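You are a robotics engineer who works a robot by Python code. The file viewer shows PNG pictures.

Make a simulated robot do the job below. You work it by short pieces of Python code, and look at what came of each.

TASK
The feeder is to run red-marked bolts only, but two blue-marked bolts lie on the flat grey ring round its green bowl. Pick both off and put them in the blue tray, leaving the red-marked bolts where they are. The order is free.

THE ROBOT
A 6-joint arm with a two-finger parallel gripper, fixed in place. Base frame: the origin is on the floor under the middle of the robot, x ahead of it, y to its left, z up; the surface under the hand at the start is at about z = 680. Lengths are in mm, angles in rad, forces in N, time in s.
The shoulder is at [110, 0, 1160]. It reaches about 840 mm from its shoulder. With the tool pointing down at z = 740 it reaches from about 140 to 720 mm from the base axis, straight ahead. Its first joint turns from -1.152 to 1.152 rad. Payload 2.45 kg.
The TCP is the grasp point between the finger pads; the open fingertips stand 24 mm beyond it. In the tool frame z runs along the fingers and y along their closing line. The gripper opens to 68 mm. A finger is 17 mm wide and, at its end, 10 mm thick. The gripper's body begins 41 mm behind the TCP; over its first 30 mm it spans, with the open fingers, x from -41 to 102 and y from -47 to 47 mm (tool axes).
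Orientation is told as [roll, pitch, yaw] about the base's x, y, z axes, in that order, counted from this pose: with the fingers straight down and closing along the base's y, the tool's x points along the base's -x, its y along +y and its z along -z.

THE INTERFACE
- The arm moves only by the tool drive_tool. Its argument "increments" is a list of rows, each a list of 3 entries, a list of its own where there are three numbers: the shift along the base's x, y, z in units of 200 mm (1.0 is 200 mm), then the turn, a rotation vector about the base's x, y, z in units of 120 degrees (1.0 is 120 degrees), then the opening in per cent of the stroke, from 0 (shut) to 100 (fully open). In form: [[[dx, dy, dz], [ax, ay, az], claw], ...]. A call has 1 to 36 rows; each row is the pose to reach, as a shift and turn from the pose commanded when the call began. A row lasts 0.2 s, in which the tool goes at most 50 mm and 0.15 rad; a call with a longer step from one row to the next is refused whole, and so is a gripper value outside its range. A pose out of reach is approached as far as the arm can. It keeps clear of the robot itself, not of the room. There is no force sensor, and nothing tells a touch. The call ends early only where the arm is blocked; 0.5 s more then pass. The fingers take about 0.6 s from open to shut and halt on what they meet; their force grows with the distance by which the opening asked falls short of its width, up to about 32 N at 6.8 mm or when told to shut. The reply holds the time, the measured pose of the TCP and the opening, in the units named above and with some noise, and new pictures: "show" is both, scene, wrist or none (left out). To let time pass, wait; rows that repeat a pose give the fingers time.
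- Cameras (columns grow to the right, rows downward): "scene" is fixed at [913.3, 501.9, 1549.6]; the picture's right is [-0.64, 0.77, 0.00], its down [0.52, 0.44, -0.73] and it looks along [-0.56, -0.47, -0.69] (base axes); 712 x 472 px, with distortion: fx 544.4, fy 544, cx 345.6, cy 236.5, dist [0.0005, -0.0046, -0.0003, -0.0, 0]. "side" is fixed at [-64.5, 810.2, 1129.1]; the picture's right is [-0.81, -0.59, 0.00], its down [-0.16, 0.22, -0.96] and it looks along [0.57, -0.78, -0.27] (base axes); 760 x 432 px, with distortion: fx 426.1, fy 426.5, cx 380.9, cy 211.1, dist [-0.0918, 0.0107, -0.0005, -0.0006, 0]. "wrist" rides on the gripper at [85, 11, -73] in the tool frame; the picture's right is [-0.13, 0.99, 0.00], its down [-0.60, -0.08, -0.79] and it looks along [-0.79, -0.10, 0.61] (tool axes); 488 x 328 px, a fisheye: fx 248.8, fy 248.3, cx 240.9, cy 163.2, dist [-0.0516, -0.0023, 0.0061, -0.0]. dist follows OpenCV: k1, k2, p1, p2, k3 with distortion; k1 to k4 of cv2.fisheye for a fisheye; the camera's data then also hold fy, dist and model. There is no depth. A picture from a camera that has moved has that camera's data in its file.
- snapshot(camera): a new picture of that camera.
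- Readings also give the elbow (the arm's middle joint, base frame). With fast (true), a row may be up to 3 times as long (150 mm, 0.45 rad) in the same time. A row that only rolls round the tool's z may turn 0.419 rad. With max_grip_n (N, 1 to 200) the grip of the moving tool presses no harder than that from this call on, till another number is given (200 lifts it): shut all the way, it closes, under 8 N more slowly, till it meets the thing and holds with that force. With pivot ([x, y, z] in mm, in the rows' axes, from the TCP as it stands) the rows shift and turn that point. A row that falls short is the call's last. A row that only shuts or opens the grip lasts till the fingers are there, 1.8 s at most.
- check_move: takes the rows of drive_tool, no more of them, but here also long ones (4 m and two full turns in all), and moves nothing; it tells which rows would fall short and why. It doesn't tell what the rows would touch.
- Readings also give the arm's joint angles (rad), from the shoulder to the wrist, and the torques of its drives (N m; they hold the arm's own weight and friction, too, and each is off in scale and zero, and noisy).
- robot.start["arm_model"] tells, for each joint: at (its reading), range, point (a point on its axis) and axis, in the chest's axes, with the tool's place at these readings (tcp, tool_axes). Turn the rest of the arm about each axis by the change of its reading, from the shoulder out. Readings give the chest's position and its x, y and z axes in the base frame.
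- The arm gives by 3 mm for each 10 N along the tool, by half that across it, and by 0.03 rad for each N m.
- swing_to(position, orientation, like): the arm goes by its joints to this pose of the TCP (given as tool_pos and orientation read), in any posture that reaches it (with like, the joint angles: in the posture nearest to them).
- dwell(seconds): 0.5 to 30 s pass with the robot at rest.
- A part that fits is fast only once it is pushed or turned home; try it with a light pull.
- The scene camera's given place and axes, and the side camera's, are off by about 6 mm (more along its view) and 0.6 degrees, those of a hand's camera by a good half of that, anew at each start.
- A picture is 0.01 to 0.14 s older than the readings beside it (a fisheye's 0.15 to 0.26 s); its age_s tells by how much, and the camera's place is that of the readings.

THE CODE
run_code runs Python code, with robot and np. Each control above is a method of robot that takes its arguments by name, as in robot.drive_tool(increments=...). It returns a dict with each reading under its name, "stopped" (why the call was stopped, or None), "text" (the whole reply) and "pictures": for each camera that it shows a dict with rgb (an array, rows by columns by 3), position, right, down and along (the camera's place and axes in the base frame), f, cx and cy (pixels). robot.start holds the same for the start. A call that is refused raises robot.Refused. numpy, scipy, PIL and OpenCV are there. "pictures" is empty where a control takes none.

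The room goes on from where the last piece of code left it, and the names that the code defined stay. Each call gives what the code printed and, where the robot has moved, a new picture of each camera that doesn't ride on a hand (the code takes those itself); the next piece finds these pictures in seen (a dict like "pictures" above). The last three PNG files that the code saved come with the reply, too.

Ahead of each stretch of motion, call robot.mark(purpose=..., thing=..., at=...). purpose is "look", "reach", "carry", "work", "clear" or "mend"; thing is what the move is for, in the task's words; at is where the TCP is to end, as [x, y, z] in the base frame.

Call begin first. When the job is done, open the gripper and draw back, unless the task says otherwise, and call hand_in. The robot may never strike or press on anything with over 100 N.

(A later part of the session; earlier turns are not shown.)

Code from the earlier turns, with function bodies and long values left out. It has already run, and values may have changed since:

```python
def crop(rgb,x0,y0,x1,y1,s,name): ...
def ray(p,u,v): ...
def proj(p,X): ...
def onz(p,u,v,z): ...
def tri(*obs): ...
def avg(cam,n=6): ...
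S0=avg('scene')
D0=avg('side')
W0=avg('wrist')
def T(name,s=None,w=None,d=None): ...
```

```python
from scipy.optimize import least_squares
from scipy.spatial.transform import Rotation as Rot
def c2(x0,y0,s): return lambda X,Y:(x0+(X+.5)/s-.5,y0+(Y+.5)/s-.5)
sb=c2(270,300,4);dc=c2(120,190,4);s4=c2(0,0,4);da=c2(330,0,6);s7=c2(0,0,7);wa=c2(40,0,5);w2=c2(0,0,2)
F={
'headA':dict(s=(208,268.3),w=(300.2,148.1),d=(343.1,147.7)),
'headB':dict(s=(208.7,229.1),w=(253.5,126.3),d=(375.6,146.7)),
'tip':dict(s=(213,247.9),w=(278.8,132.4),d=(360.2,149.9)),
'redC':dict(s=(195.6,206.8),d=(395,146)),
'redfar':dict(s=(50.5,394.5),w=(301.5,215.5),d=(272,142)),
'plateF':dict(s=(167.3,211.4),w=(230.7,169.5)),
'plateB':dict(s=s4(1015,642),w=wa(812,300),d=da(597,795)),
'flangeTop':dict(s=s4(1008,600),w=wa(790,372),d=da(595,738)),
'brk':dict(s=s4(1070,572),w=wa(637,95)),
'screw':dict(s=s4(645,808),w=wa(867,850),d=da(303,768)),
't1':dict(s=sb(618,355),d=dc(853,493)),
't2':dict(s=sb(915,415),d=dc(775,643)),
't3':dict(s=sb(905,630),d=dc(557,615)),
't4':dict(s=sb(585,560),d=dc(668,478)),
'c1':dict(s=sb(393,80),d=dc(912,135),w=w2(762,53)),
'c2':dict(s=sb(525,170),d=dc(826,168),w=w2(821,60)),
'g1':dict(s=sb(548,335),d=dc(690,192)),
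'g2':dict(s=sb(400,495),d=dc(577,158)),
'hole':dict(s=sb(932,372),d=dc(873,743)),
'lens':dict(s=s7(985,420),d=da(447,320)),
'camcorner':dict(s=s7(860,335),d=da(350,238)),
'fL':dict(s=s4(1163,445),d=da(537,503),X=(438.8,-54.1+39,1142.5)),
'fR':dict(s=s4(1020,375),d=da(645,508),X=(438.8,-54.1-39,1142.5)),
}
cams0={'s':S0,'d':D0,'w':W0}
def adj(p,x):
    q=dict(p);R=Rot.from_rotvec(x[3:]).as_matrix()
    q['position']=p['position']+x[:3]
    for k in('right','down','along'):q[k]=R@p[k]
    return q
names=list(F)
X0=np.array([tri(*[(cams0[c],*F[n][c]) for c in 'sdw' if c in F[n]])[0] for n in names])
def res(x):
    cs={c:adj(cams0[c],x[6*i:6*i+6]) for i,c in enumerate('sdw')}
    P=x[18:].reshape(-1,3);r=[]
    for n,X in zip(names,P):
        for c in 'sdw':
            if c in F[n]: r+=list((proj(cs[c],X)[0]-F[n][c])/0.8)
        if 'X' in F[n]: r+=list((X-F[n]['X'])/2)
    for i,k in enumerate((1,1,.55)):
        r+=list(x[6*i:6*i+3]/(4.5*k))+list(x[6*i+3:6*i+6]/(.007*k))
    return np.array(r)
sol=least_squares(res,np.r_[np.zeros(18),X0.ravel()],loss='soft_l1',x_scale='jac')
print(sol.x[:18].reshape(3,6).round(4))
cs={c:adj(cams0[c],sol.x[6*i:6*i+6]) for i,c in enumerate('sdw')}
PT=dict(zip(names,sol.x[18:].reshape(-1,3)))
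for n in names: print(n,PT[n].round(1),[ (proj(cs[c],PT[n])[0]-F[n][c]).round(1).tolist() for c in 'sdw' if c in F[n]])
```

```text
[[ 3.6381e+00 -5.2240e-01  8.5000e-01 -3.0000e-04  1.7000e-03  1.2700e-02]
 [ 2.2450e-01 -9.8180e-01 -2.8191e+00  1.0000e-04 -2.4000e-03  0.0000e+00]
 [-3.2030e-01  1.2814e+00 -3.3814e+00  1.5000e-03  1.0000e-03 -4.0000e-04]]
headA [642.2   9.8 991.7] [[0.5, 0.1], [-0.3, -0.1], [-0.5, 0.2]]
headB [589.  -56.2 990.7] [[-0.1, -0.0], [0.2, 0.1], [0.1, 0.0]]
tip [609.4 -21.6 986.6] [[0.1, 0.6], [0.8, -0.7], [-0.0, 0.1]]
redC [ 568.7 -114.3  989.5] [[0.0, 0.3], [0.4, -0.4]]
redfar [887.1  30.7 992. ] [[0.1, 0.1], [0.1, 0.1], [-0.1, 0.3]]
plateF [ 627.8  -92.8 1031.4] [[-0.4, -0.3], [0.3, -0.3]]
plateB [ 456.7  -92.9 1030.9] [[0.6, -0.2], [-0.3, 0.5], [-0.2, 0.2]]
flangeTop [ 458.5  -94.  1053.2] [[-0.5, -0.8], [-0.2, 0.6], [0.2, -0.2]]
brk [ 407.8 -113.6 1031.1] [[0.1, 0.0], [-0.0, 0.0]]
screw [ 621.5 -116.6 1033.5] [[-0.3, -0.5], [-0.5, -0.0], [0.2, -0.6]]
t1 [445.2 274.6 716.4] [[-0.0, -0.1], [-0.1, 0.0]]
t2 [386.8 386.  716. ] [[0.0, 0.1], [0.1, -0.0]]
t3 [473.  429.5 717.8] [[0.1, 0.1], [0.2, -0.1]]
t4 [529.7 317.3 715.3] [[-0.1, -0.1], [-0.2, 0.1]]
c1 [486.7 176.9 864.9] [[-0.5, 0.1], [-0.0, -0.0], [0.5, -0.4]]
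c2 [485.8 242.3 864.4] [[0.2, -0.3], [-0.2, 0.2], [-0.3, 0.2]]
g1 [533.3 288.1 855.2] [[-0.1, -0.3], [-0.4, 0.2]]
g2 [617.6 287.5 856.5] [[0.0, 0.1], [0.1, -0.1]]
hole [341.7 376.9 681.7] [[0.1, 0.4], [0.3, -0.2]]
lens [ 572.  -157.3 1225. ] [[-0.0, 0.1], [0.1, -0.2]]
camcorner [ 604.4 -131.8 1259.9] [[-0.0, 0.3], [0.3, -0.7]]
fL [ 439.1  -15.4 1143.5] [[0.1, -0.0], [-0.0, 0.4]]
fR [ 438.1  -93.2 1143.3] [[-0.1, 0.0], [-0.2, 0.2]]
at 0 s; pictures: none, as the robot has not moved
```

```python
Sc,Dc,Wc=cs['s'],cs['d'],cs['w']
print('beam corner',tri((Sc,570,45),(Dc,585,42)),'low',tri((Sc,538,152),(Dc,565,205)))
for z in (1200,1220,1240): print(z,onz(Sc,712,95,z).round(),onz(Dc,445,22,z).round())
print('tray bolt',tri((Sc,*sb(728,450)),(Dc,*dc(780,583))), onz(Sc,*sb(822,482),688).round())
sa=c2(110,150,6);s5=c2(0,270,5)
def circ(P):
    P=np.array(P)[:,:2];A=np.c_[2*P,np.ones(len(P))];x=np.linalg.lstsq(A,(P**2).sum(1),rcond=None)[0]
    r=np.sqrt(x[2]+x[0]**2+x[1]**2);return x[:2].round(1),round(r,1),(np.linalg.norm(P-x[:2],axis=1)-r).round(1)
outer=[sa(535,268),sa(640,385),sa(700,540),sa(706,700),sa(680,830),sa(630,950),s5(990,325),s5(800,520),s5(500,725),s5(250,845),s5(10,920)]
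inner=[sa(305,445),sa(360,530),sa(375,640),sa(355,760),sa(300,870),s5(740,220),s5(600,355),s5(400,478),s5(200,565),s5(10,605)]
for z in(980,983,986):
    print(z,circ([onz(Sc,*p,z) for p in outer]),circ([onz(Sc,*p,z) for p in inner]))
wb=c2(200,90,7)
ow=[wb(110,90),wb(300,118),wb(500,178),wb(700,275),wb(785,328),wb(880,830),wb(750,925)]
for z in(980,983,986): print(z,circ([onz(Wc,*p,z) for p in ow]))
print('bowl top',tri((Dc,*c2(240,90,6)(835,256)),(Sc,*sa(262,375))))
```

```text
beam corner (array([  55.2,  226.5, 1186.3]), [2.5, 2.5]) low (array([ 58.3, 225.8, 982.1]), [0.7, 0.7])
1200 [ 118.  443. 1200.] [ 169.  376. 1200.]
1220 [ 163.  447. 1220.] [ 232.  258. 1220.]
1240 [ 209.  450. 1240.] [ 295.  141. 1240.]
tray bolt (array([440.7, 330.6, 696.3]), [0.4, 0.4]) [423. 368. 688.]
980 (array([ 804.3, -172.5]), np.float64(267.1), array([-0.1, -0. , -0.4, -0.2,  0.6,  0.8,  0.5, -0.8, -1.3,  0.1,  0.9])) (array([ 804.5, -170.5]), np.float64(184.6), array([-0.8,  1. ,  0.3,  0.2, -1.2,  0.4,  0.3, -0.8,  0.8, -0.2]))
983 (array([ 804.9, -168.9]), np.float64(265.7), array([-0.1, -0. , -0.4, -0.2,  0.6,  0.7,  0.5, -0.8, -1.3,  0.1,  0.9])) (array([ 805.1, -167. ]), np.float64(183.7), array([-0.7,  1. ,  0.3,  0.2, -1.2,  0.4,  0.3, -0.8,  0.8, -0.2]))
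986 (array([ 805.5, -165.4]), np.float64(264.3), array([-0.1, -0. , -0.4, -0.2,  0.6,  0.7,  0.5, -0.8, -1.3,  0.1,  0.9])) (array([ 805.6, -163.4]), np.float64(182.7), array([-0.7,  1. ,  0.3,  0.2, -1.2,  0.4,  0.3, -0.8,  0.8, -0.2]))
980 (array([ 808.4, -167.5]), np.float64(266.5), array([ 1.2,  0.5, -0.8, -1.5, -0.3,  3. , -2.2]))
983 (array([ 803. , -166.1]), np.float64(263.4), array([ 1.2,  0.5, -0.8, -1.5, -0.3,  3. , -2.1]))
986 (array([ 797.7, -164.6]), np.float64(260.2), array([ 1.2,  0.5, -0.8, -1.5, -0.3,  2.9, -2.1]))
bowl top (array([ 632.9, -125.2, 1018. ]), [2.5, 2.5])
at 0 s; pictures: none, as the robot has not moved
```

```python
from scipy.interpolate import CubicSpline, PchipInterpolator
cmd=np.array([438.6,-54.3,1166.6,0.0,100.0])  # x y z yaw(deg) opening %
def plan(wps,vmax=38,n=None):
    P=np.array([cmd]+[list(w) for w in wps],float)
    seg=np.maximum(np.linalg.norm(np.diff(P[:,:3],axis=0),axis=1),np.abs(np.diff(P[:,3]))*5.5)
    s=np.r_[0,np.cumsum(np.maximum(seg,1e-3))];f=PchipInterpolator(s,P)
    n=n or max(2,int(np.ceil(s[-1]*1.5/vmax)))
    t=np.arange(1,n+1)/n;return f(s[-1]*(3*t**2-2*t**3))
def rows(Q): return [[((q[:3]-cmd[:3])/200).tolist(),[0,0,float((q[3]-cmd[3])/120)],float(np.clip(q[4],0,100))] for q in Q]
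def run(Q,**k):
    global cmd
    r=robot.drive_tool(increments=rows(Q),**k);cmd=np.array(Q[-1],float)
    print(r['stopped'],r['time'],r['tool_pos'],r['orientation'],r['gripper_width'],r['joint torques']);return r
Q=plan([(560,-18,1120,30,65),(630,-2,1052,43.8,44)])
print(Q.round(1))
print(robot.check_move(increments=rows(Q))['text'])
robot.mark(purpose='reach',thing='first blue-marked bolt',at=[630,-2,1008])
r=run(Q)
W1=avg('wrist');S1=avg('scene');D1=avg('side')
crop(W1['rgb'],0,0,488,328,2.5,'a.png')
crop(S1['rgb'],130,130,290,310,6,'b.png')
crop(D1['rgb'],300,70,440,170,9,'c.png')
```

```text
[[ 443.2  -52.7 1166.3    1.3   98.7]
 [ 455.9  -48.5 1164.8    4.7   95.1]
 [ 474.6  -42.5 1160.4    9.7   89.8]
 [ 497.6  -35.4 1152.2   15.5   83.2]
 [ 523.   -27.9 1140.4   21.6   75.8]
 [ 549.1  -20.8 1126.2   27.6   68.2]
 [ 574.1  -14.5 1110.4   33.    60.8]
 [ 596.2   -9.2 1090.3   37.5   54.2]
 [ 613.9   -5.3 1071.    40.9   48.9]
 [ 625.7   -2.9 1057.1   43.    45.3]
 [ 630.    -2.  1052.    43.8   44. ]]
every row is in reach
None 2.6 [629.6, -2.2, 1050.2] [0.002, 0.005, 0.763] 30.8 [-0.03, -12.24, -0.46, -4.6, -0.14, -0.09, -0.06]
at 3 s; pictures: scene, side, a.png, b.png, c.png
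```

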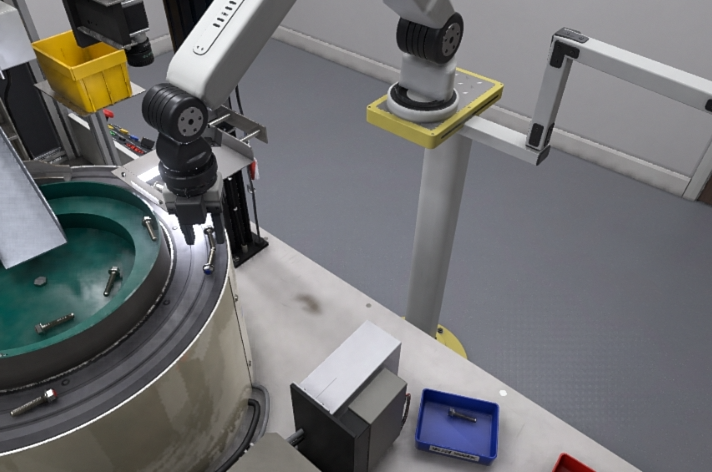

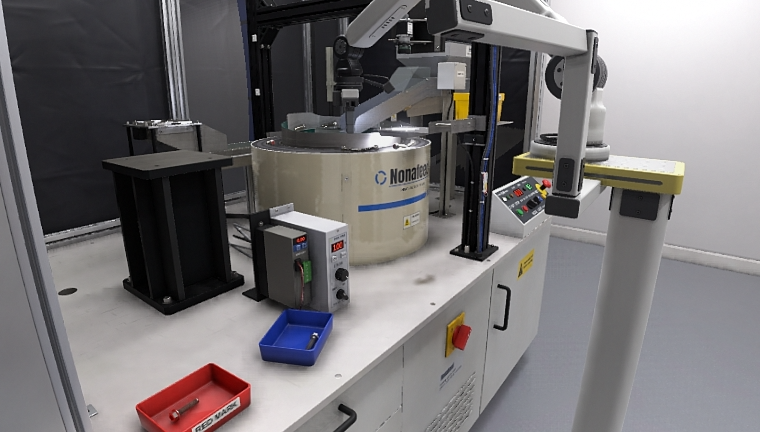

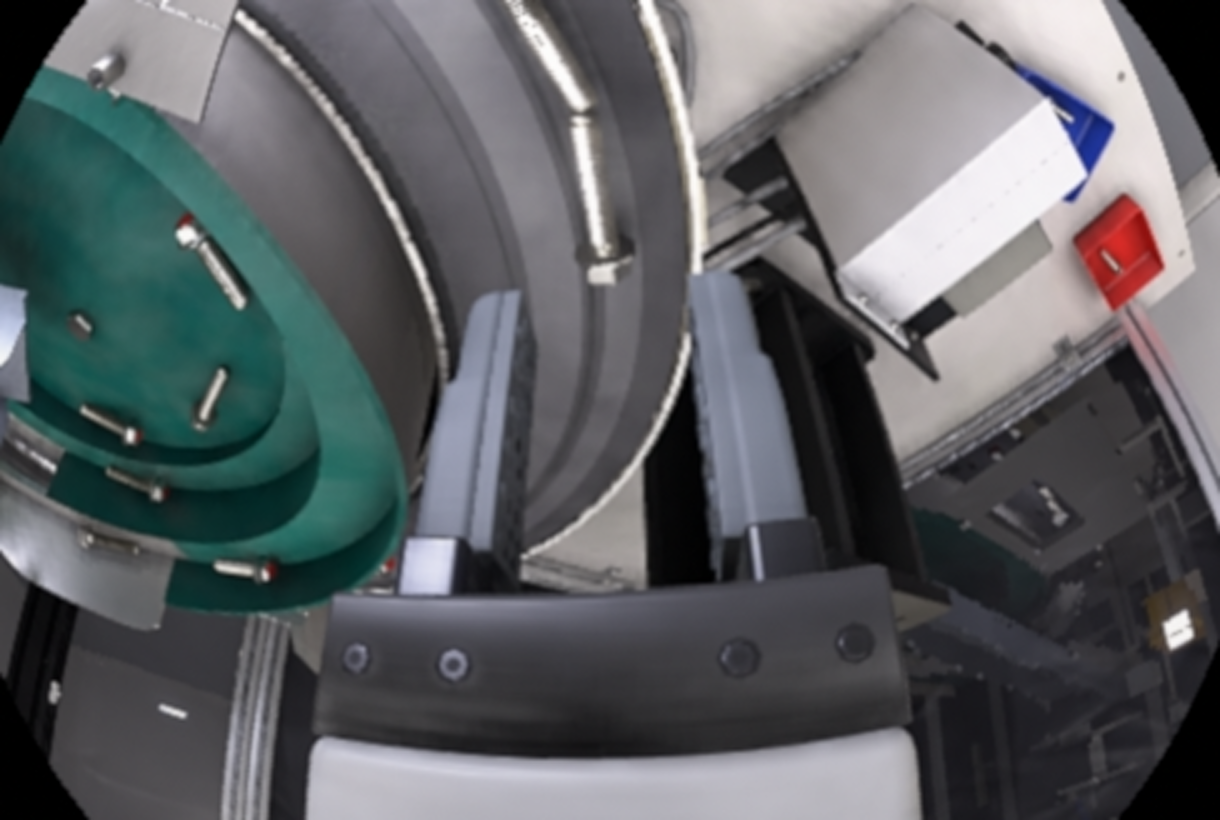

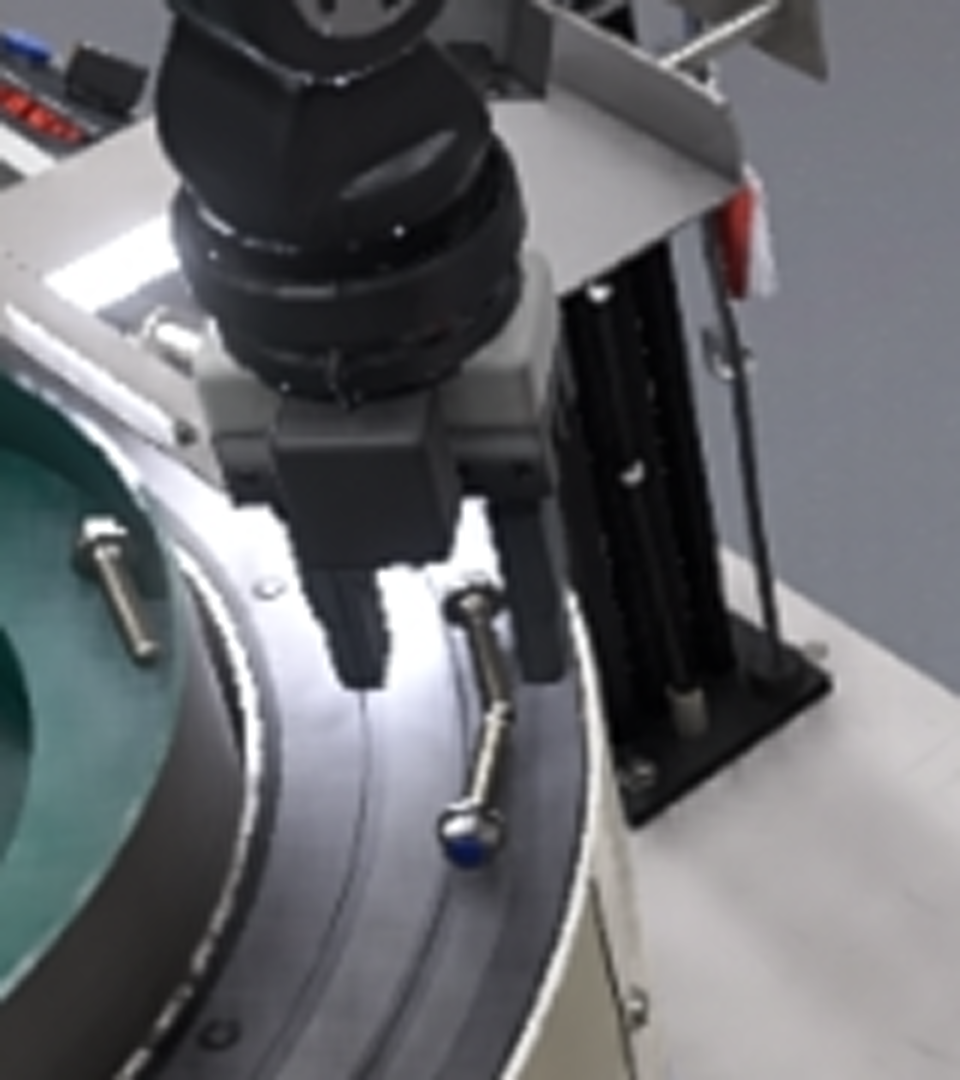

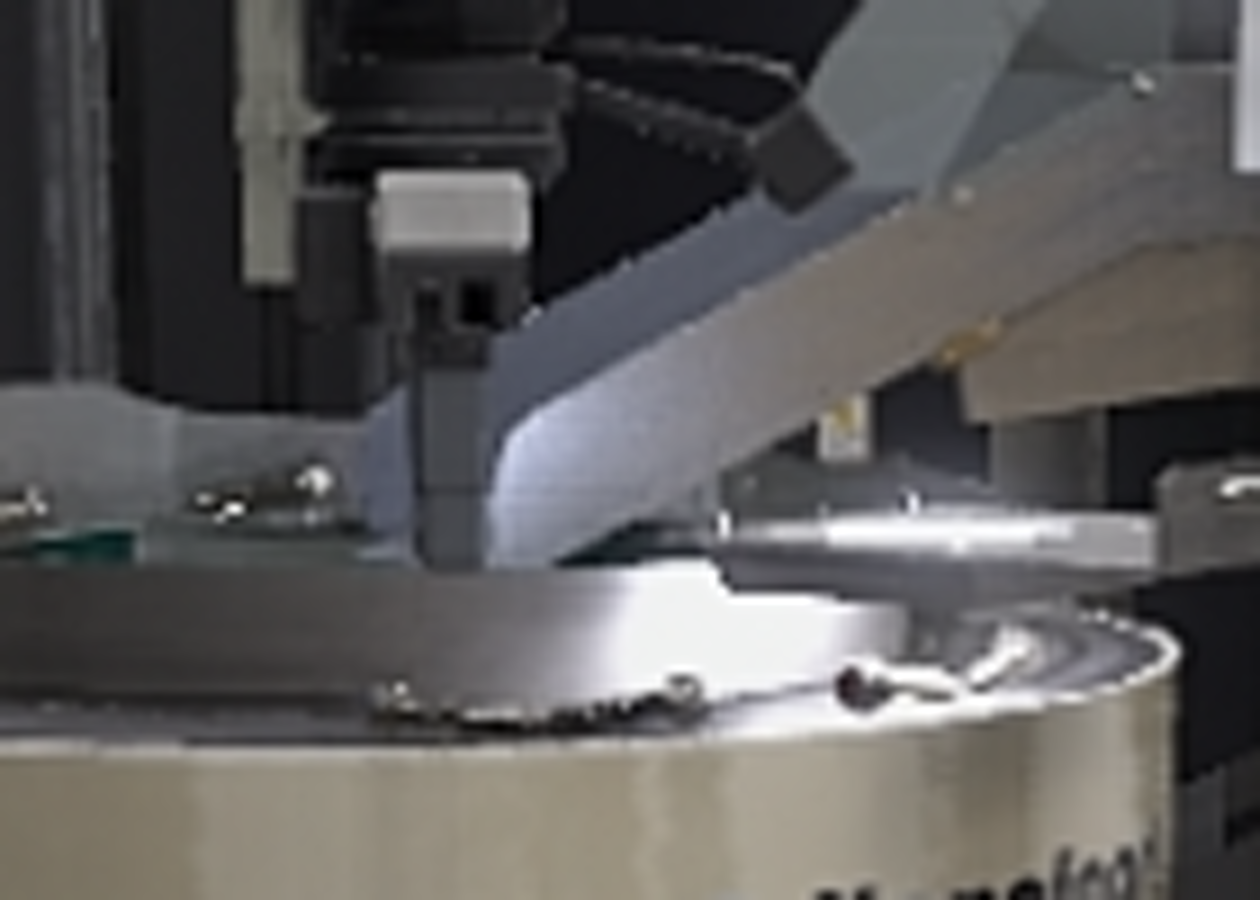

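```python
crop(W1['rgb'],170,0,320,160,7,'a.png')
crop(S1['rgb'],175,215,235,285,14,'b.png')
crop(D1['rgb'],335,118,385,158,20,'c.png')
print(W1['position'],W1['right'],W1['down'],W1['along'])
```

```text
[ 561.   -54.8 1125.1] [-0.5917  0.8062  0.002 ] [0.4939 0.3605 0.7912] [ 0.6372  0.4691 -0.6115]
at 3 s; pictures: a.png, b.png, c.png
```

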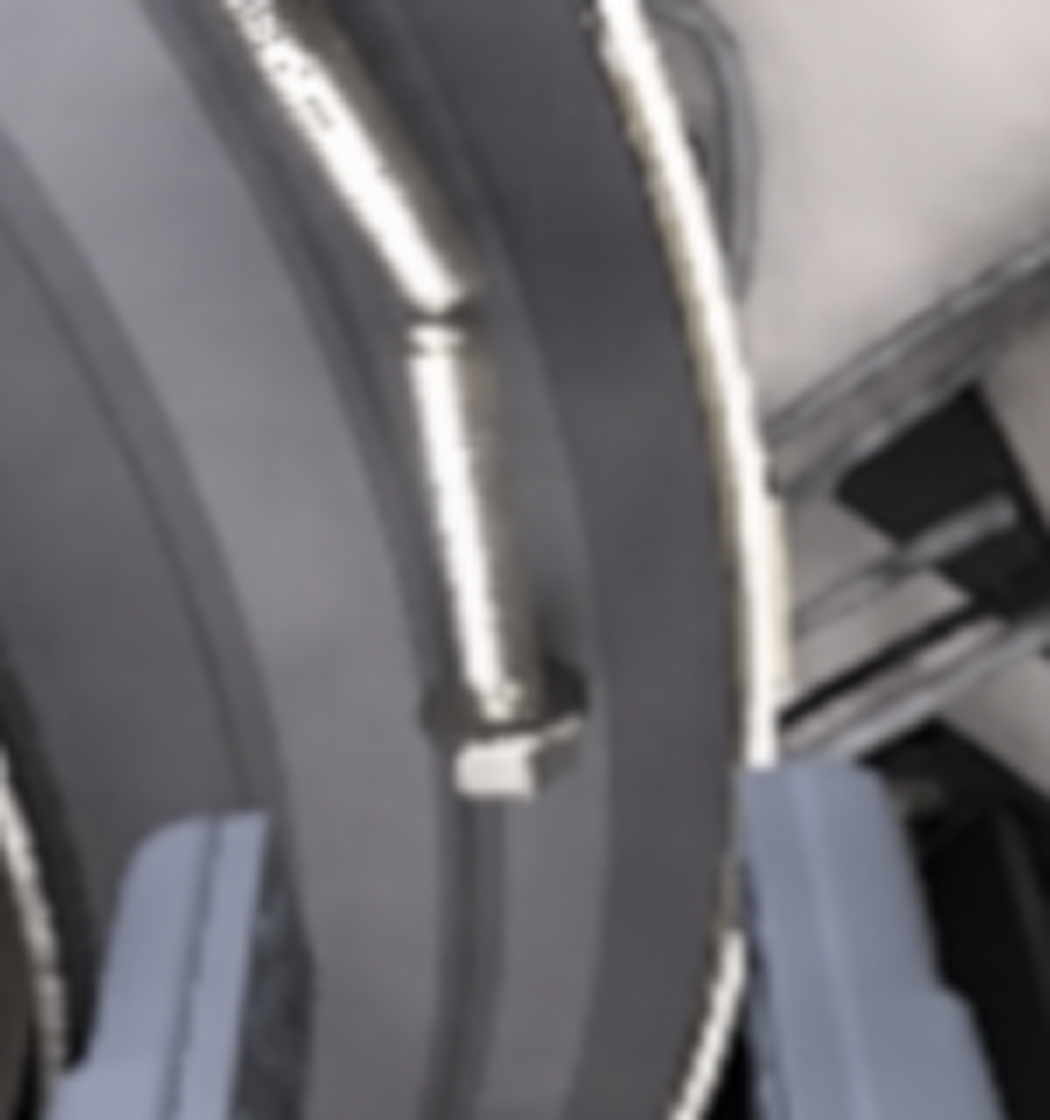

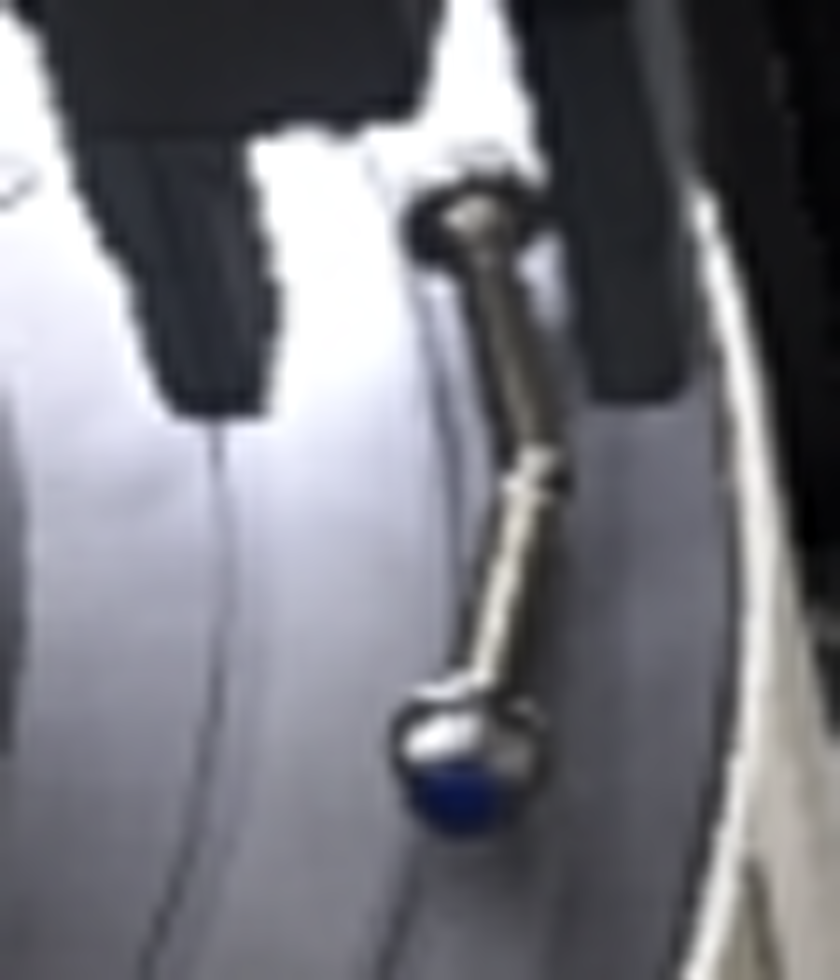

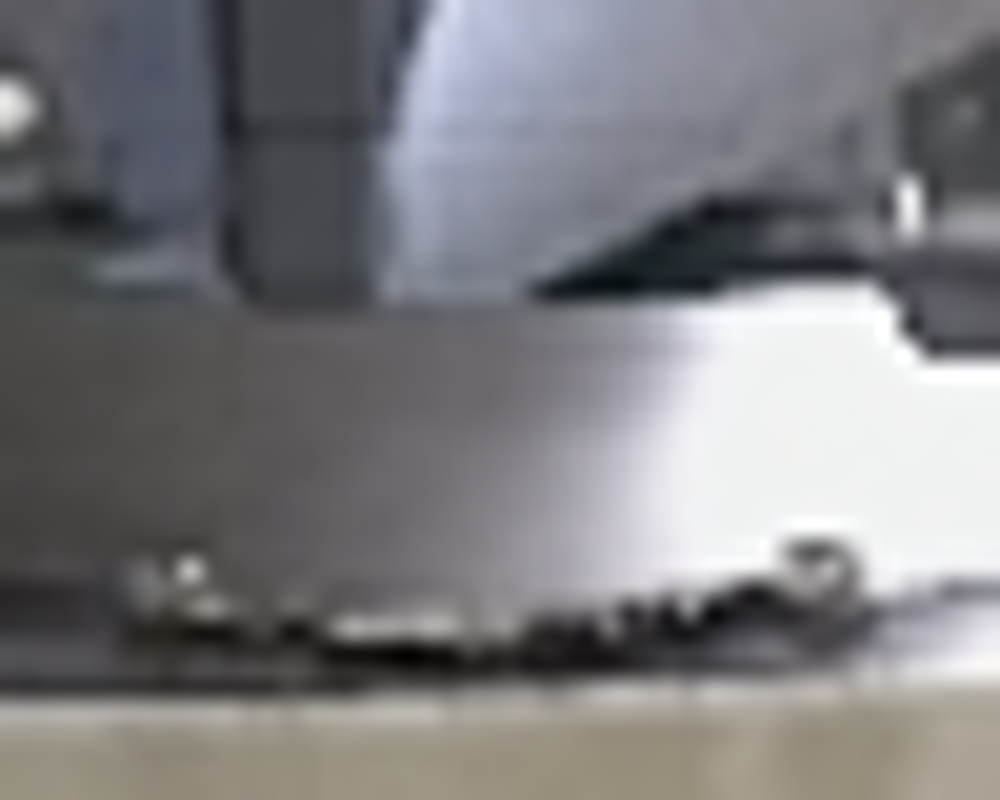

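```python
def Rc(p): return np.stack([p['right'],p['down'],p['along']],1)
Rt0=np.diag([-1.,1,-1])
al=np.array([-.79,-.10,.61]);
Rct=(Rot.from_euler('xyz',[0,-.0005,-.0005]).as_matrix()@Rt0).T@Rc(W0); pct=np.array([85.3,9.6,-72.3])
print(Rct, Rt0.T@(W0['position']-np.array([438.6,-54.3,1166.6])))
pct=np.array([85.,11,-73])
def toolpose(p):
    R=Rc(p)@Rct.T;return p['position']-R@pct,R
for k in range(3):
    q=robot.snapshot(camera='wrist')['pictures']['wrist'];print(q['position'],toolpose(q)[0].round(1))
print(toolpose(W1),toolpose(W0))
```

```text
[[-1.28304368e-01 -6.03835999e-01 -7.86746503e-01]
 [ 9.91764276e-01 -7.83982902e-02 -1.01506487e-01]
 [-4.35847873e-04 -7.93298181e-01  6.08893449e-01]] [ 85.5   9.6 -72.3]
[ 561.   -54.8 1125.1] [ 629.8   -4.1 1051.8]
[ 561.   -54.8 1125.1] [ 629.8   -4.1 1051.8]
[ 561.   -54.8 1125.1] [ 629.8   -4.1 1051.8]
(array([ 629.84094882,   -4.14614961, 1051.81582599]), array([[-7.23631777e-01, -6.90227771e-01, -3.56517457e-03],
       [-6.90184644e-01,  7.23681083e-01, -7.03457780e-04],
       [ 3.08383549e-03,  2.02601834e-03, -9.99996737e-01]])) (array([ 438.13228156,  -55.74227133, 1165.93946317]), array([[-1.00004974e+00,  5.48104973e-04,  4.66884909e-04],
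       [ 4.51920184e-04,  1.00004609e+00, -4.59059658e-05],
       [-5.33153861e-04,  4.56965643e-05, -1.00007332e+00]]))
at 3 s; pictures: none, as the robot has not moved
```

```python
wA=c2(170,0,7);sB=c2(175,215,14);dC=c2(335,118,20);w25=c2(0,0,2.5)
F2={k:dict(v) for k,v in F.items()}
F2['tip']['v']=wA(447,318);F2['tip']['s']=sB(540,470)
F2['flA']=dict(s=sB(468,742),v=wA(503,712),d=dC(200,595),w=c2(240,110,14)(835,528))
F2['plateF']['v']=w25(200,122)
F2['screw']['v']=w25(108,70)
F2['c1']['v']=w25(1047,97);F2['c2']['v']=w25(1087,173)
F2['hole']['v']=w25(1121,76)
F2['t2']['v']=w25(1113,125)
tcp1=np.array([629.6,-2.4,1051.6]);R1=toolpose(W1)[1]
fing=[('v',wA(272,813),(8,-15.2,24)),('v',wA(745,768),(8,15.2,24)),('s',sB(220,418),(-8,-20.2,24)),('s',sB(638,405),(-8,20.2,24)),('d',dC(312,305),(0,25,24))]
def adjw(p,x):
    R=Rc(p);return adj(p,np.r_[R@x[:3],R@x[3:]])
names2=list(F2)
def getc(x): return {'s':adj(S0,x[:6]),'d':adj(D0,x[6:12]),'w':adjw(W0,x[12:18]),'v':adj(adjw(W1,x[12:18]),x[18:24])}
def res2(x):
    c_=getc(x);P=x[24:].reshape(-1,3);r=[]
    for n,X in zip(names2,P):
        for c in 'sdwv':
            if c in F2[n]: r+=list((proj(c_[c],X)[0]-F2[n][c])/0.8)
        if 'X' in F2[n]: r+=list((X-F2[n]['X'])/2)
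    for c,uv,t in fing: r+=list((proj(c_[c],tcp1+R1@np.array(t))[0]-uv)/(1.2 if c=='v' else .6))
    for i,k in enumerate((1,1,.55,.2)):
        r+=list(x[6*i:6*i+3]/(4.5*k))+list(x[6*i+3:6*i+6]/(.007*k))
    return np.array(r)
X0=np.array([PT.get(n,PT['headA']) for n in names2])
sol2=least_squares(res2,np.r_[sol.x[:12],np.zeros(12),X0.ravel()],loss='soft_l1',x_scale='jac')
print(sol2.x[:24].reshape(4,6).round(4));C=getc(sol2.x);P2=dict(zip(names2,sol2.x[24:].reshape(-1,3)))
for n in names2: print(n,P2[n].round(1),[ (c,(proj(C[c],P2[n])[0]-F2[n][c]).round(1).tolist()) for c in 'sdwv' if c in F2[n]])
for c,uv,t in fing: print(c,(proj(C[c],tcp1+R1@np.array(t))[0]-uv).round(1))
ov=[wA(618,20),wA(685,200),wA(735,400),wA(762,600),wA(762,740),wA(725,970),wA(688,1110),w25(600,510),w25(540,547)]
for z in(980,982,984,986): print(z,circ([onz(C['s'],*p,z) for p in outer])[:2],circ([onz(C['v'],*p,z) for p in ov])[:2],circ([onz(C['s'],*p,z) for p in outer]+[onz(C['v'],*p,z) for p in ov]))
print('B shank',onz(C['v'],*wA(275,10),P2['tip'][2]+2.5),onz(C['v'],*wA(440,295),P2['tip'][2]), 'flB',onz(C['s'],*sB(478,222),P2['flA'][2]))
```

```text
[[ 4.7633e+00  8.7120e-01 -5.7600e-01 -9.0000e-04  2.0000e-03  1.3800e-02]
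 [-2.7535e+00  2.5360e-01 -5.3246e+00 -2.0000e-03 -6.0000e-04  2.2000e-03]
 [ 1.2327e+00 -4.6263e+00  1.9291e+00 -1.3000e-03 -1.4000e-03  2.2000e-03]
 [-7.0000e-04 -5.7000e-02  1.4580e-01  1.0000e-03 -2.0000e-04 -1.9000e-03]]
headA [643.3   9.5 989.5] [('s', [0.3, 0.1]), ('d', [-0.3, -0.3]), ('w', [-0.4, 0.1])]
headB [589.9 -56.8 988.5] [('s', [-0.1, -0.0]), ('d', [0.2, 0.0]), ('w', [0.2, -0.0])]
tip [611.7 -21.1 985. ] [('s', [-0.5, 0.9]), ('d', [0.2, -1.0]), ('w', [0.7, 0.9]), ('v', [0.1, -0.6])]
redC [ 569.6 -115.   987.3] [('s', [0.0, 0.3]), ('d', [0.4, -0.4])]
redfar [888.7  30.6 989.8] [('s', [-0.1, 0.0]), ('d', [0.2, -0.2]), ('w', [0.2, -0.2])]
plateF [ 628.8  -93.1 1029.2] [('s', [-0.2, -0.2]), ('w', [0.7, -0.6]), ('v', [-0.2, 0.0])]
plateB [ 457.   -93.5 1028.7] [('s', [0.9, -0.1]), ('d', [-0.3, 0.7]), ('w', [-0.2, 0.3])]
flangeTop [ 458.9  -94.7 1050.9] [('s', [-0.3, -0.8]), ('d', [-0.1, 0.8]), ('w', [0.2, -0.1])]
brk [ 407.8 -114.3 1028.6] [('s', [0.4, 0.1]), ('w', [-0.1, 0.2])]
screw [ 623.5 -116.5 1031.7] [('s', [-0.6, -0.1]), ('d', [-0.8, -0.2]), ('w', [1.2, -0.2]), ('v', [-0.2, -0.3])]
t1 [444.8 274.1 712.5] [('s', [-0.0, -0.1]), ('d', [-0.1, 0.1])]
t2 [386.2 385.4 711.2] [('s', [-0.4, 0.1]), ('d', [0.1, 0.2]), ('v', [0.7, 0.2])]
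t3 [472.4 429.6 713.5] [('s', [0.1, 0.1]), ('d', [0.1, -0.1])]
t4 [529.5 317.1 711.1] [('s', [-0.1, -0.1]), ('d', [-0.2, 0.1])]
c1 [486.1 176.3 861.6] [('s', [-0.3, -0.2]), ('d', [0.2, 0.1]), ('w', [-0.0, -1.4]), ('v', [-0.3, 1.8])]
c2 [485.6 242.  861.3] [('s', [0.2, -0.4]), ('d', [-0.1, 0.1]), ('w', [-0.6, -0.6]), ('v', [-0.4, 1.3])]
g1 [533.2 288.  851.7] [('s', [-0.1, -0.2]), ('d', [-0.3, 0.2])]
g2 [617.8 287.5 852.9] [('s', [0.1, 0.2]), ('d', [0.2, -0.1])]
hole [340.2 376.4 677.5] [('s', [0.2, 0.1]), ('d', [0.5, -0.0]), ('v', [-0.5, 0.5])]
lens [ 573.3 -157.4 1223.6] [('s', [-0.0, 0.1]), ('d', [0.1, -0.2])]
camcorner [ 605.8 -131.7 1258.6] [('s', [-0.0, 0.3]), ('d', [0.3, -0.8])]
fL [ 439.7  -15.6 1142.2] [('s', [0.2, -0.3]), ('d', [-0.1, 0.2])]
fR [ 438.8  -93.4 1142.1] [('s', [0.1, -0.2]), ('d', [-0.3, 0.1])]
flA [642.    6.8 988.8] [('s', [0.0, -0.1]), ('d', [-0.6, 0.3]), ('w', [-1.1, 0.2]), ('v', [0.2, 0.0])]
v [ 1.1 -0.1]
v [-5.2  0.1]
s [0.3 0.2]
s [-0.1  0.1]
d [0.3 0.1]
980 (array([ 806.3, -170.4]), np.float64(266.7)) (array([ 808.8, -168.7]), np.float64(267.7)) (array([ 806. , -168.5]), np.float64(265.6), array([ 0.5,  0.2, -0.6, -0.6,  0. ,  0. , -0.3, -1.6, -2. , -0.4,  0.6,
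       -0.2, -0.1,  0.1,  0.3,  0.2, -0.7, -0. ,  3.6,  1. ]))
982 (array([ 806.7, -168. ]), np.float64(265.7)) (array([ 805.2, -167. ]), np.float64(263.8)) (array([ 806.8, -168.5]), np.float64(266.0), array([-0.2, -0.1, -0.4, -0. ,  0.8,  1. ,  0.8, -0.6, -1.1,  0.2,  1. ,
        0.1,  0.2,  0.2,  0.3, -0. , -1.2, -0.8,  1.6, -1.8]))
984 (array([ 807.1, -165.6]), np.float64(264.8)) (array([ 801.7, -165.4]), np.float64(260.0)) (array([ 807.6, -168.3]), np.float64(266.3), array([-0.9, -0.2, -0.1,  0.6,  1.6,  1.9,  1.7,  0.4, -0.2,  0.9,  1.4,
        0.4,  0.4,  0.3,  0.3, -0.2, -1.7, -1.6, -0.4, -4.6]))
986 (array([ 807.5, -163.3]), np.float64(263.9)) (array([ 798.1, -163.8]), np.float64(256.2)) (array([ 808.3, -167.9]), np.float64(266.4), array([-1.4, -0.3,  0.2,  1.1,  2.3,  2.7,  2.7,  1.4,  0.6,  1.5,  1.8,
        0.7,  0.7,  0.4,  0.2, -0.4, -2.2, -2.4, -2.5, -7.4]))
B shank [595.37271541 -48.53792442 987.46378254] [610.61974459 -22.71448806 984.96378254] flB [591.92906197 -53.97910012 988.8483395 ]
at 3 s; pictures: none, as the robot has not moved
```

```python
robot.mark(purpose='reach',thing='first blue-marked bolt',at=[632.4,-1.9,1007.5])
r=run(plan([(632.4,-1.9,1007.5,42.8,44)],n=4))
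W2=avg('wrist');S2=avg('scene');D2=avg('side')
print(toolpose(W2)[0])
crop(W2['rgb'],150,0,340,200,5,'a.png')
crop(S2['rgb'],170,225,250,295,12,'b.png')
crop(D2['rgb'],330,118,390,163,18,'c.png')
```

```text
None 3.8 [633.5, -2.0, 1006.6] [0.003, 0.003, 0.752] 30.8 [-0.01, -12.52, -0.44, -4.08, -0.13, -0.1, -0.13]
[ 632.9453567    -4.09969593 1006.26697465]
at 4 s; pictures: scene, side, a.png, b.png, c.png
```

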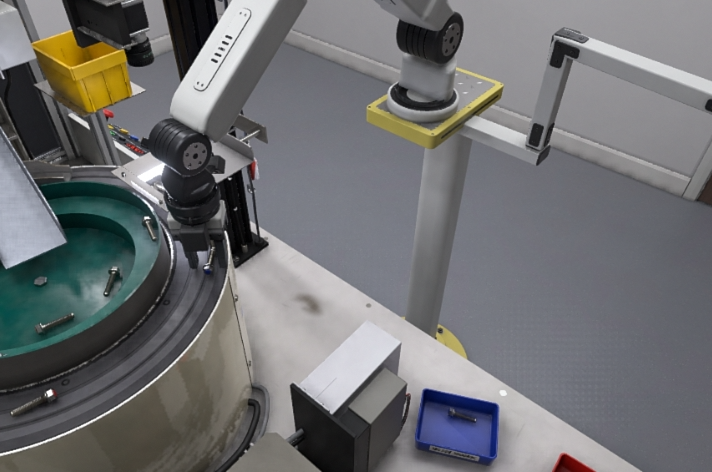

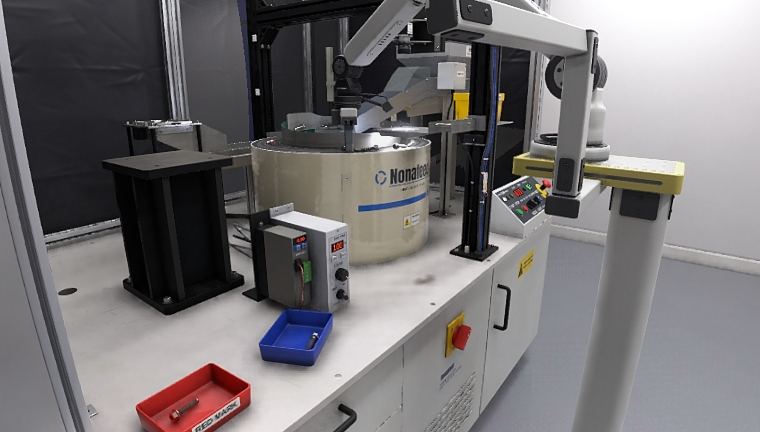

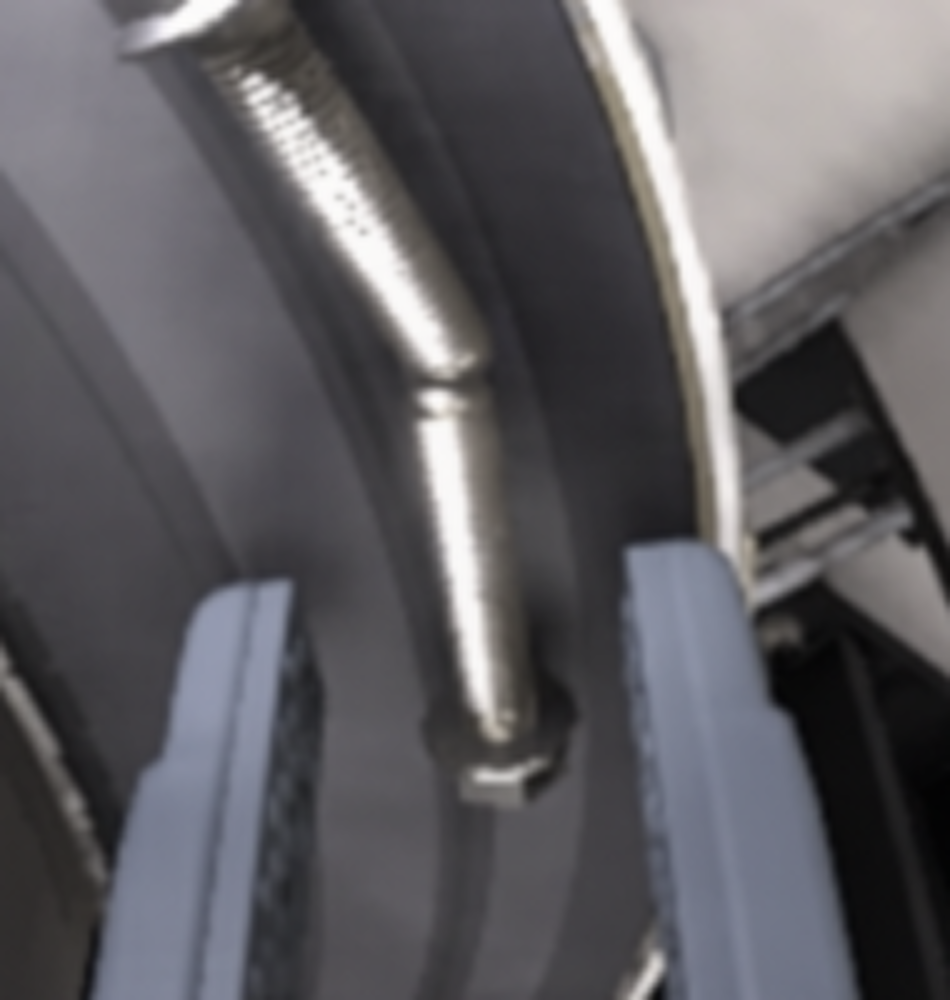

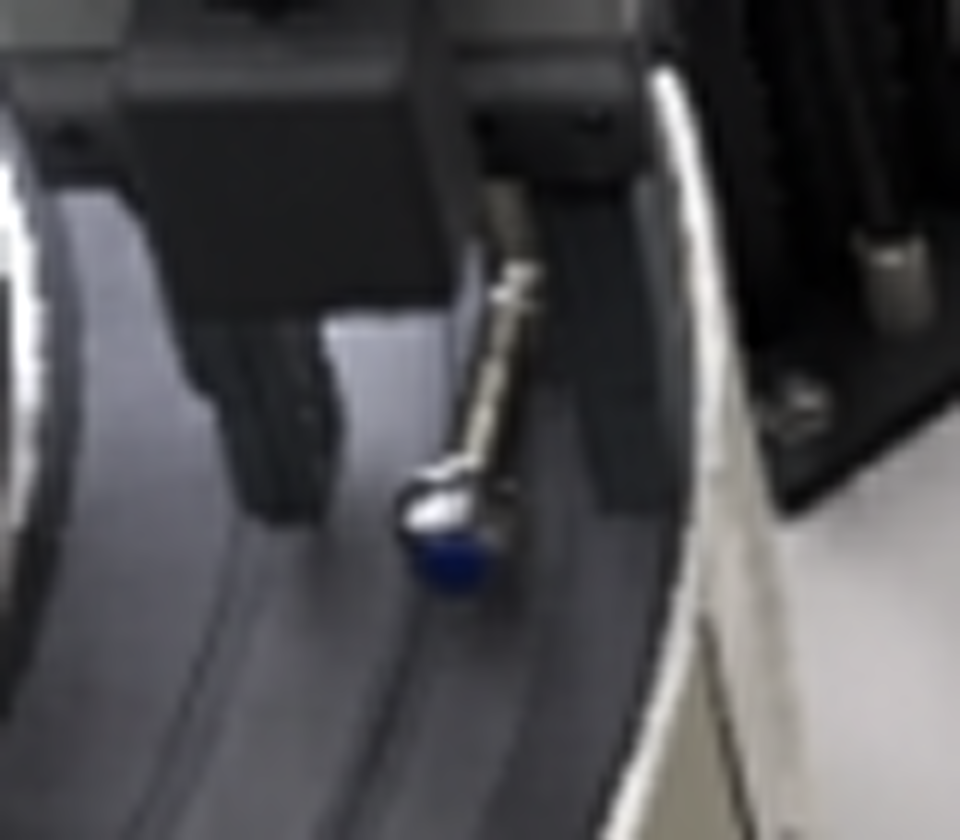

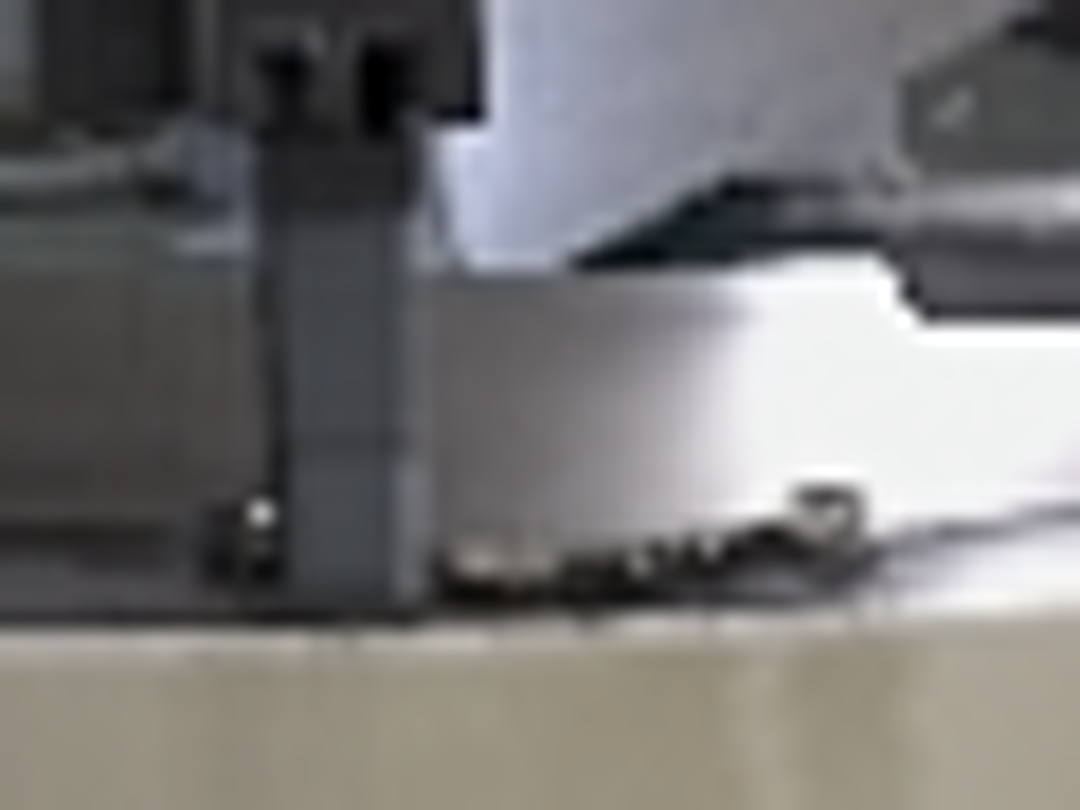

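```python
r=run(np.array([[*cmd[:4],0.]]))
W3=avg('wrist',3)
crop(W3['rgb'],150,0,340,200,5,'a.png')
Cw2=adjw(W2,sol2.x[12:18]);wq=c2(150,0,5)
print('B axis',onz(Cw2,*wq(245,20),988.5),onz(Cw2,*wq(447,365),985),'A flange',onz(Cw2,*wq(500,735),988.8))
print(tri((Cw2,*wq(500,735)),(C['v'],*wA(503,712)),(C['s'],*sB(468,742))),tri((Cw2,*wq(452,382)),(C['v'],*wA(447,318)),(C['s'],*sB(540,470))))
```

```text
None 4.6 [632.6, -2.0, 1006.8] [0.0, 0.0, 0.742] 6.2 [0.28, -12.44, -0.29, -4.59, -0.12, -0.06, -0.11]
B axis [587.91456486 -52.57772276 988.5       ] [606.53117283 -22.47396059 985.        ] A flange [638.23201783   6.65564387 988.8       ]
(array([641.4,   7.1, 987.9]), [2.0, 1.2, 0.9]) (array([610.1, -21.2, 985.2]), [2.2, 1.8, 0.6])
at 5 s; pictures: scene, side, a.png
```

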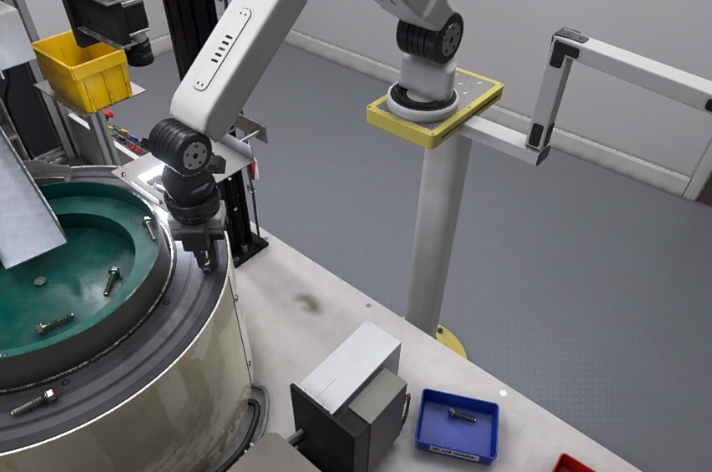

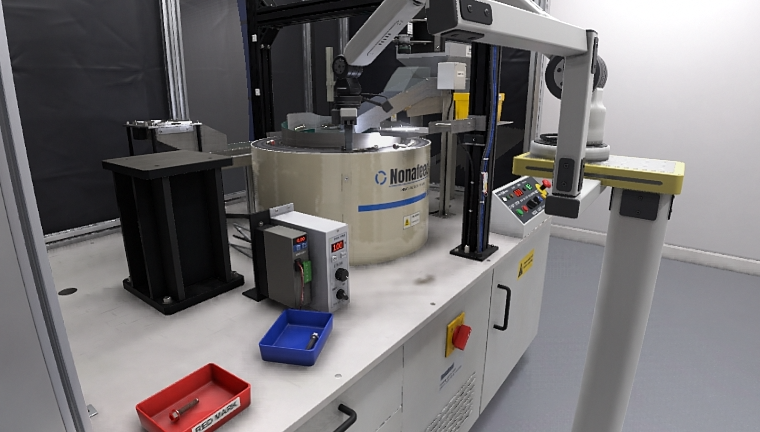

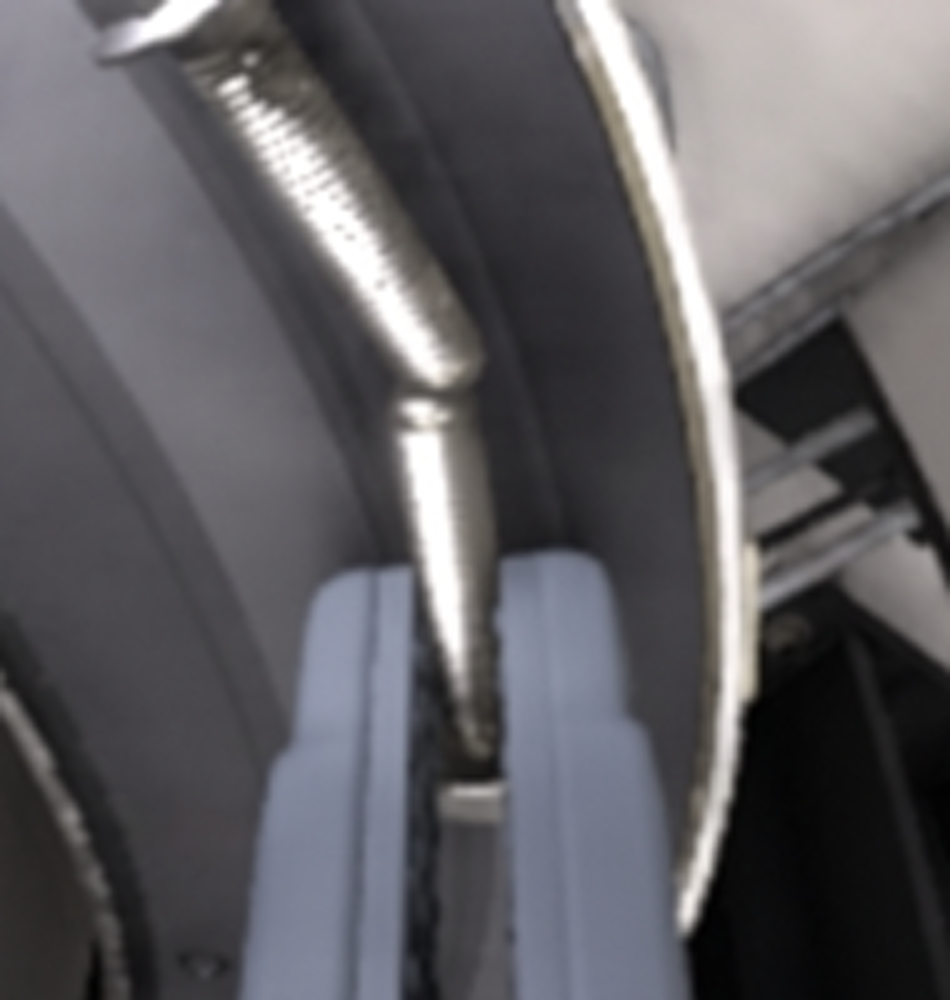

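```python
Q=plan([(633,0,1035,42.8,0),(600,75,1055,42.8,0),(510,255,1000,42.8,0),(462,365,880,42.8,0),(457,379,755,42.8,0)],vmax=44)
print(Q.round(0)); print(robot.check_move(increments=rows(Q))['text'])
robot.mark(purpose='carry',thing='first blue-marked bolt to the blue tray',at=[457,379,710])
r=run(Q)
W4=avg('wrist');S4=avg('scene');D4=avg('side')
crop(W4['rgb'],0,0,488,328,2.5,'a.png')
crop(S4['rgb'],170,190,250,290,9,'b.png')
crop(D4['rgb'],230,250,360,380,7,'c.png')
```

```text
[[ 6.330e+02 -2.000e+00  1.012e+03  4.300e+01  0.000e+00]
 [ 6.330e+02 -1.000e+00  1.024e+03  4.300e+01  0.000e+00]
 [ 6.330e+02  1.000e+00  1.037e+03  4.300e+01  0.000e+00]
 [ 6.280e+02  1.400e+01  1.045e+03  4.300e+01  0.000e+00]
 [ 6.150e+02  4.200e+01  1.052e+03  4.300e+01  0.000e+00]
 [ 6.000e+02  7.600e+01  1.055e+03  4.300e+01  0.000e+00]
 [ 5.850e+02  1.070e+02  1.053e+03  4.300e+01  0.000e+00]
 [ 5.680e+02  1.410e+02  1.046e+03  4.300e+01  0.000e+00]
 [ 5.490e+02  1.760e+02  1.035e+03  4.300e+01  0.000e+00]
 [ 5.310e+02  2.120e+02  1.021e+03  4.300e+01  0.000e+00]
 [ 5.140e+02  2.460e+02  1.005e+03  4.300e+01  0.000e+00]
 [ 5.000e+02  2.780e+02  9.860e+02  4.300e+01  0.000e+00]
 [ 4.850e+02  3.110e+02  9.600e+02  4.300e+01  0.000e+00]
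 [ 4.730e+02  3.390e+02  9.290e+02  4.300e+01  0.000e+00]
 [ 4.640e+02  3.590e+02  8.980e+02  4.300e+01  0.000e+00]
 [ 4.610e+02  3.670e+02  8.690e+02  4.300e+01  0.000e+00]
 [ 4.590e+02  3.720e+02  8.400e+02  4.300e+01  0.000e+00]
 [ 4.580e+02  3.760e+02  8.130e+02  4.300e+01  0.000e+00]
 [ 4.570e+02  3.780e+02  7.890e+02  4.300e+01  0.000e+00]
 [ 4.570e+02  3.790e+02  7.710e+02  4.300e+01  0.000e+00]
 [ 4.570e+02  3.790e+02  7.590e+02  4.300e+01  0.000e+00]
 [ 4.570e+02  3.790e+02  7.550e+02  4.300e+01  0.000e+00]]
every row is in reach
None 9.5 [457.5, 377.7, 756.4] [0.0, 0.0, 0.742] 6.2 [-0.13, -13.76, -0.54, -3.51, -0.1, 0.04, -0.06]
at 10 s; pictures: scene, side, a.png, b.png, c.png
```

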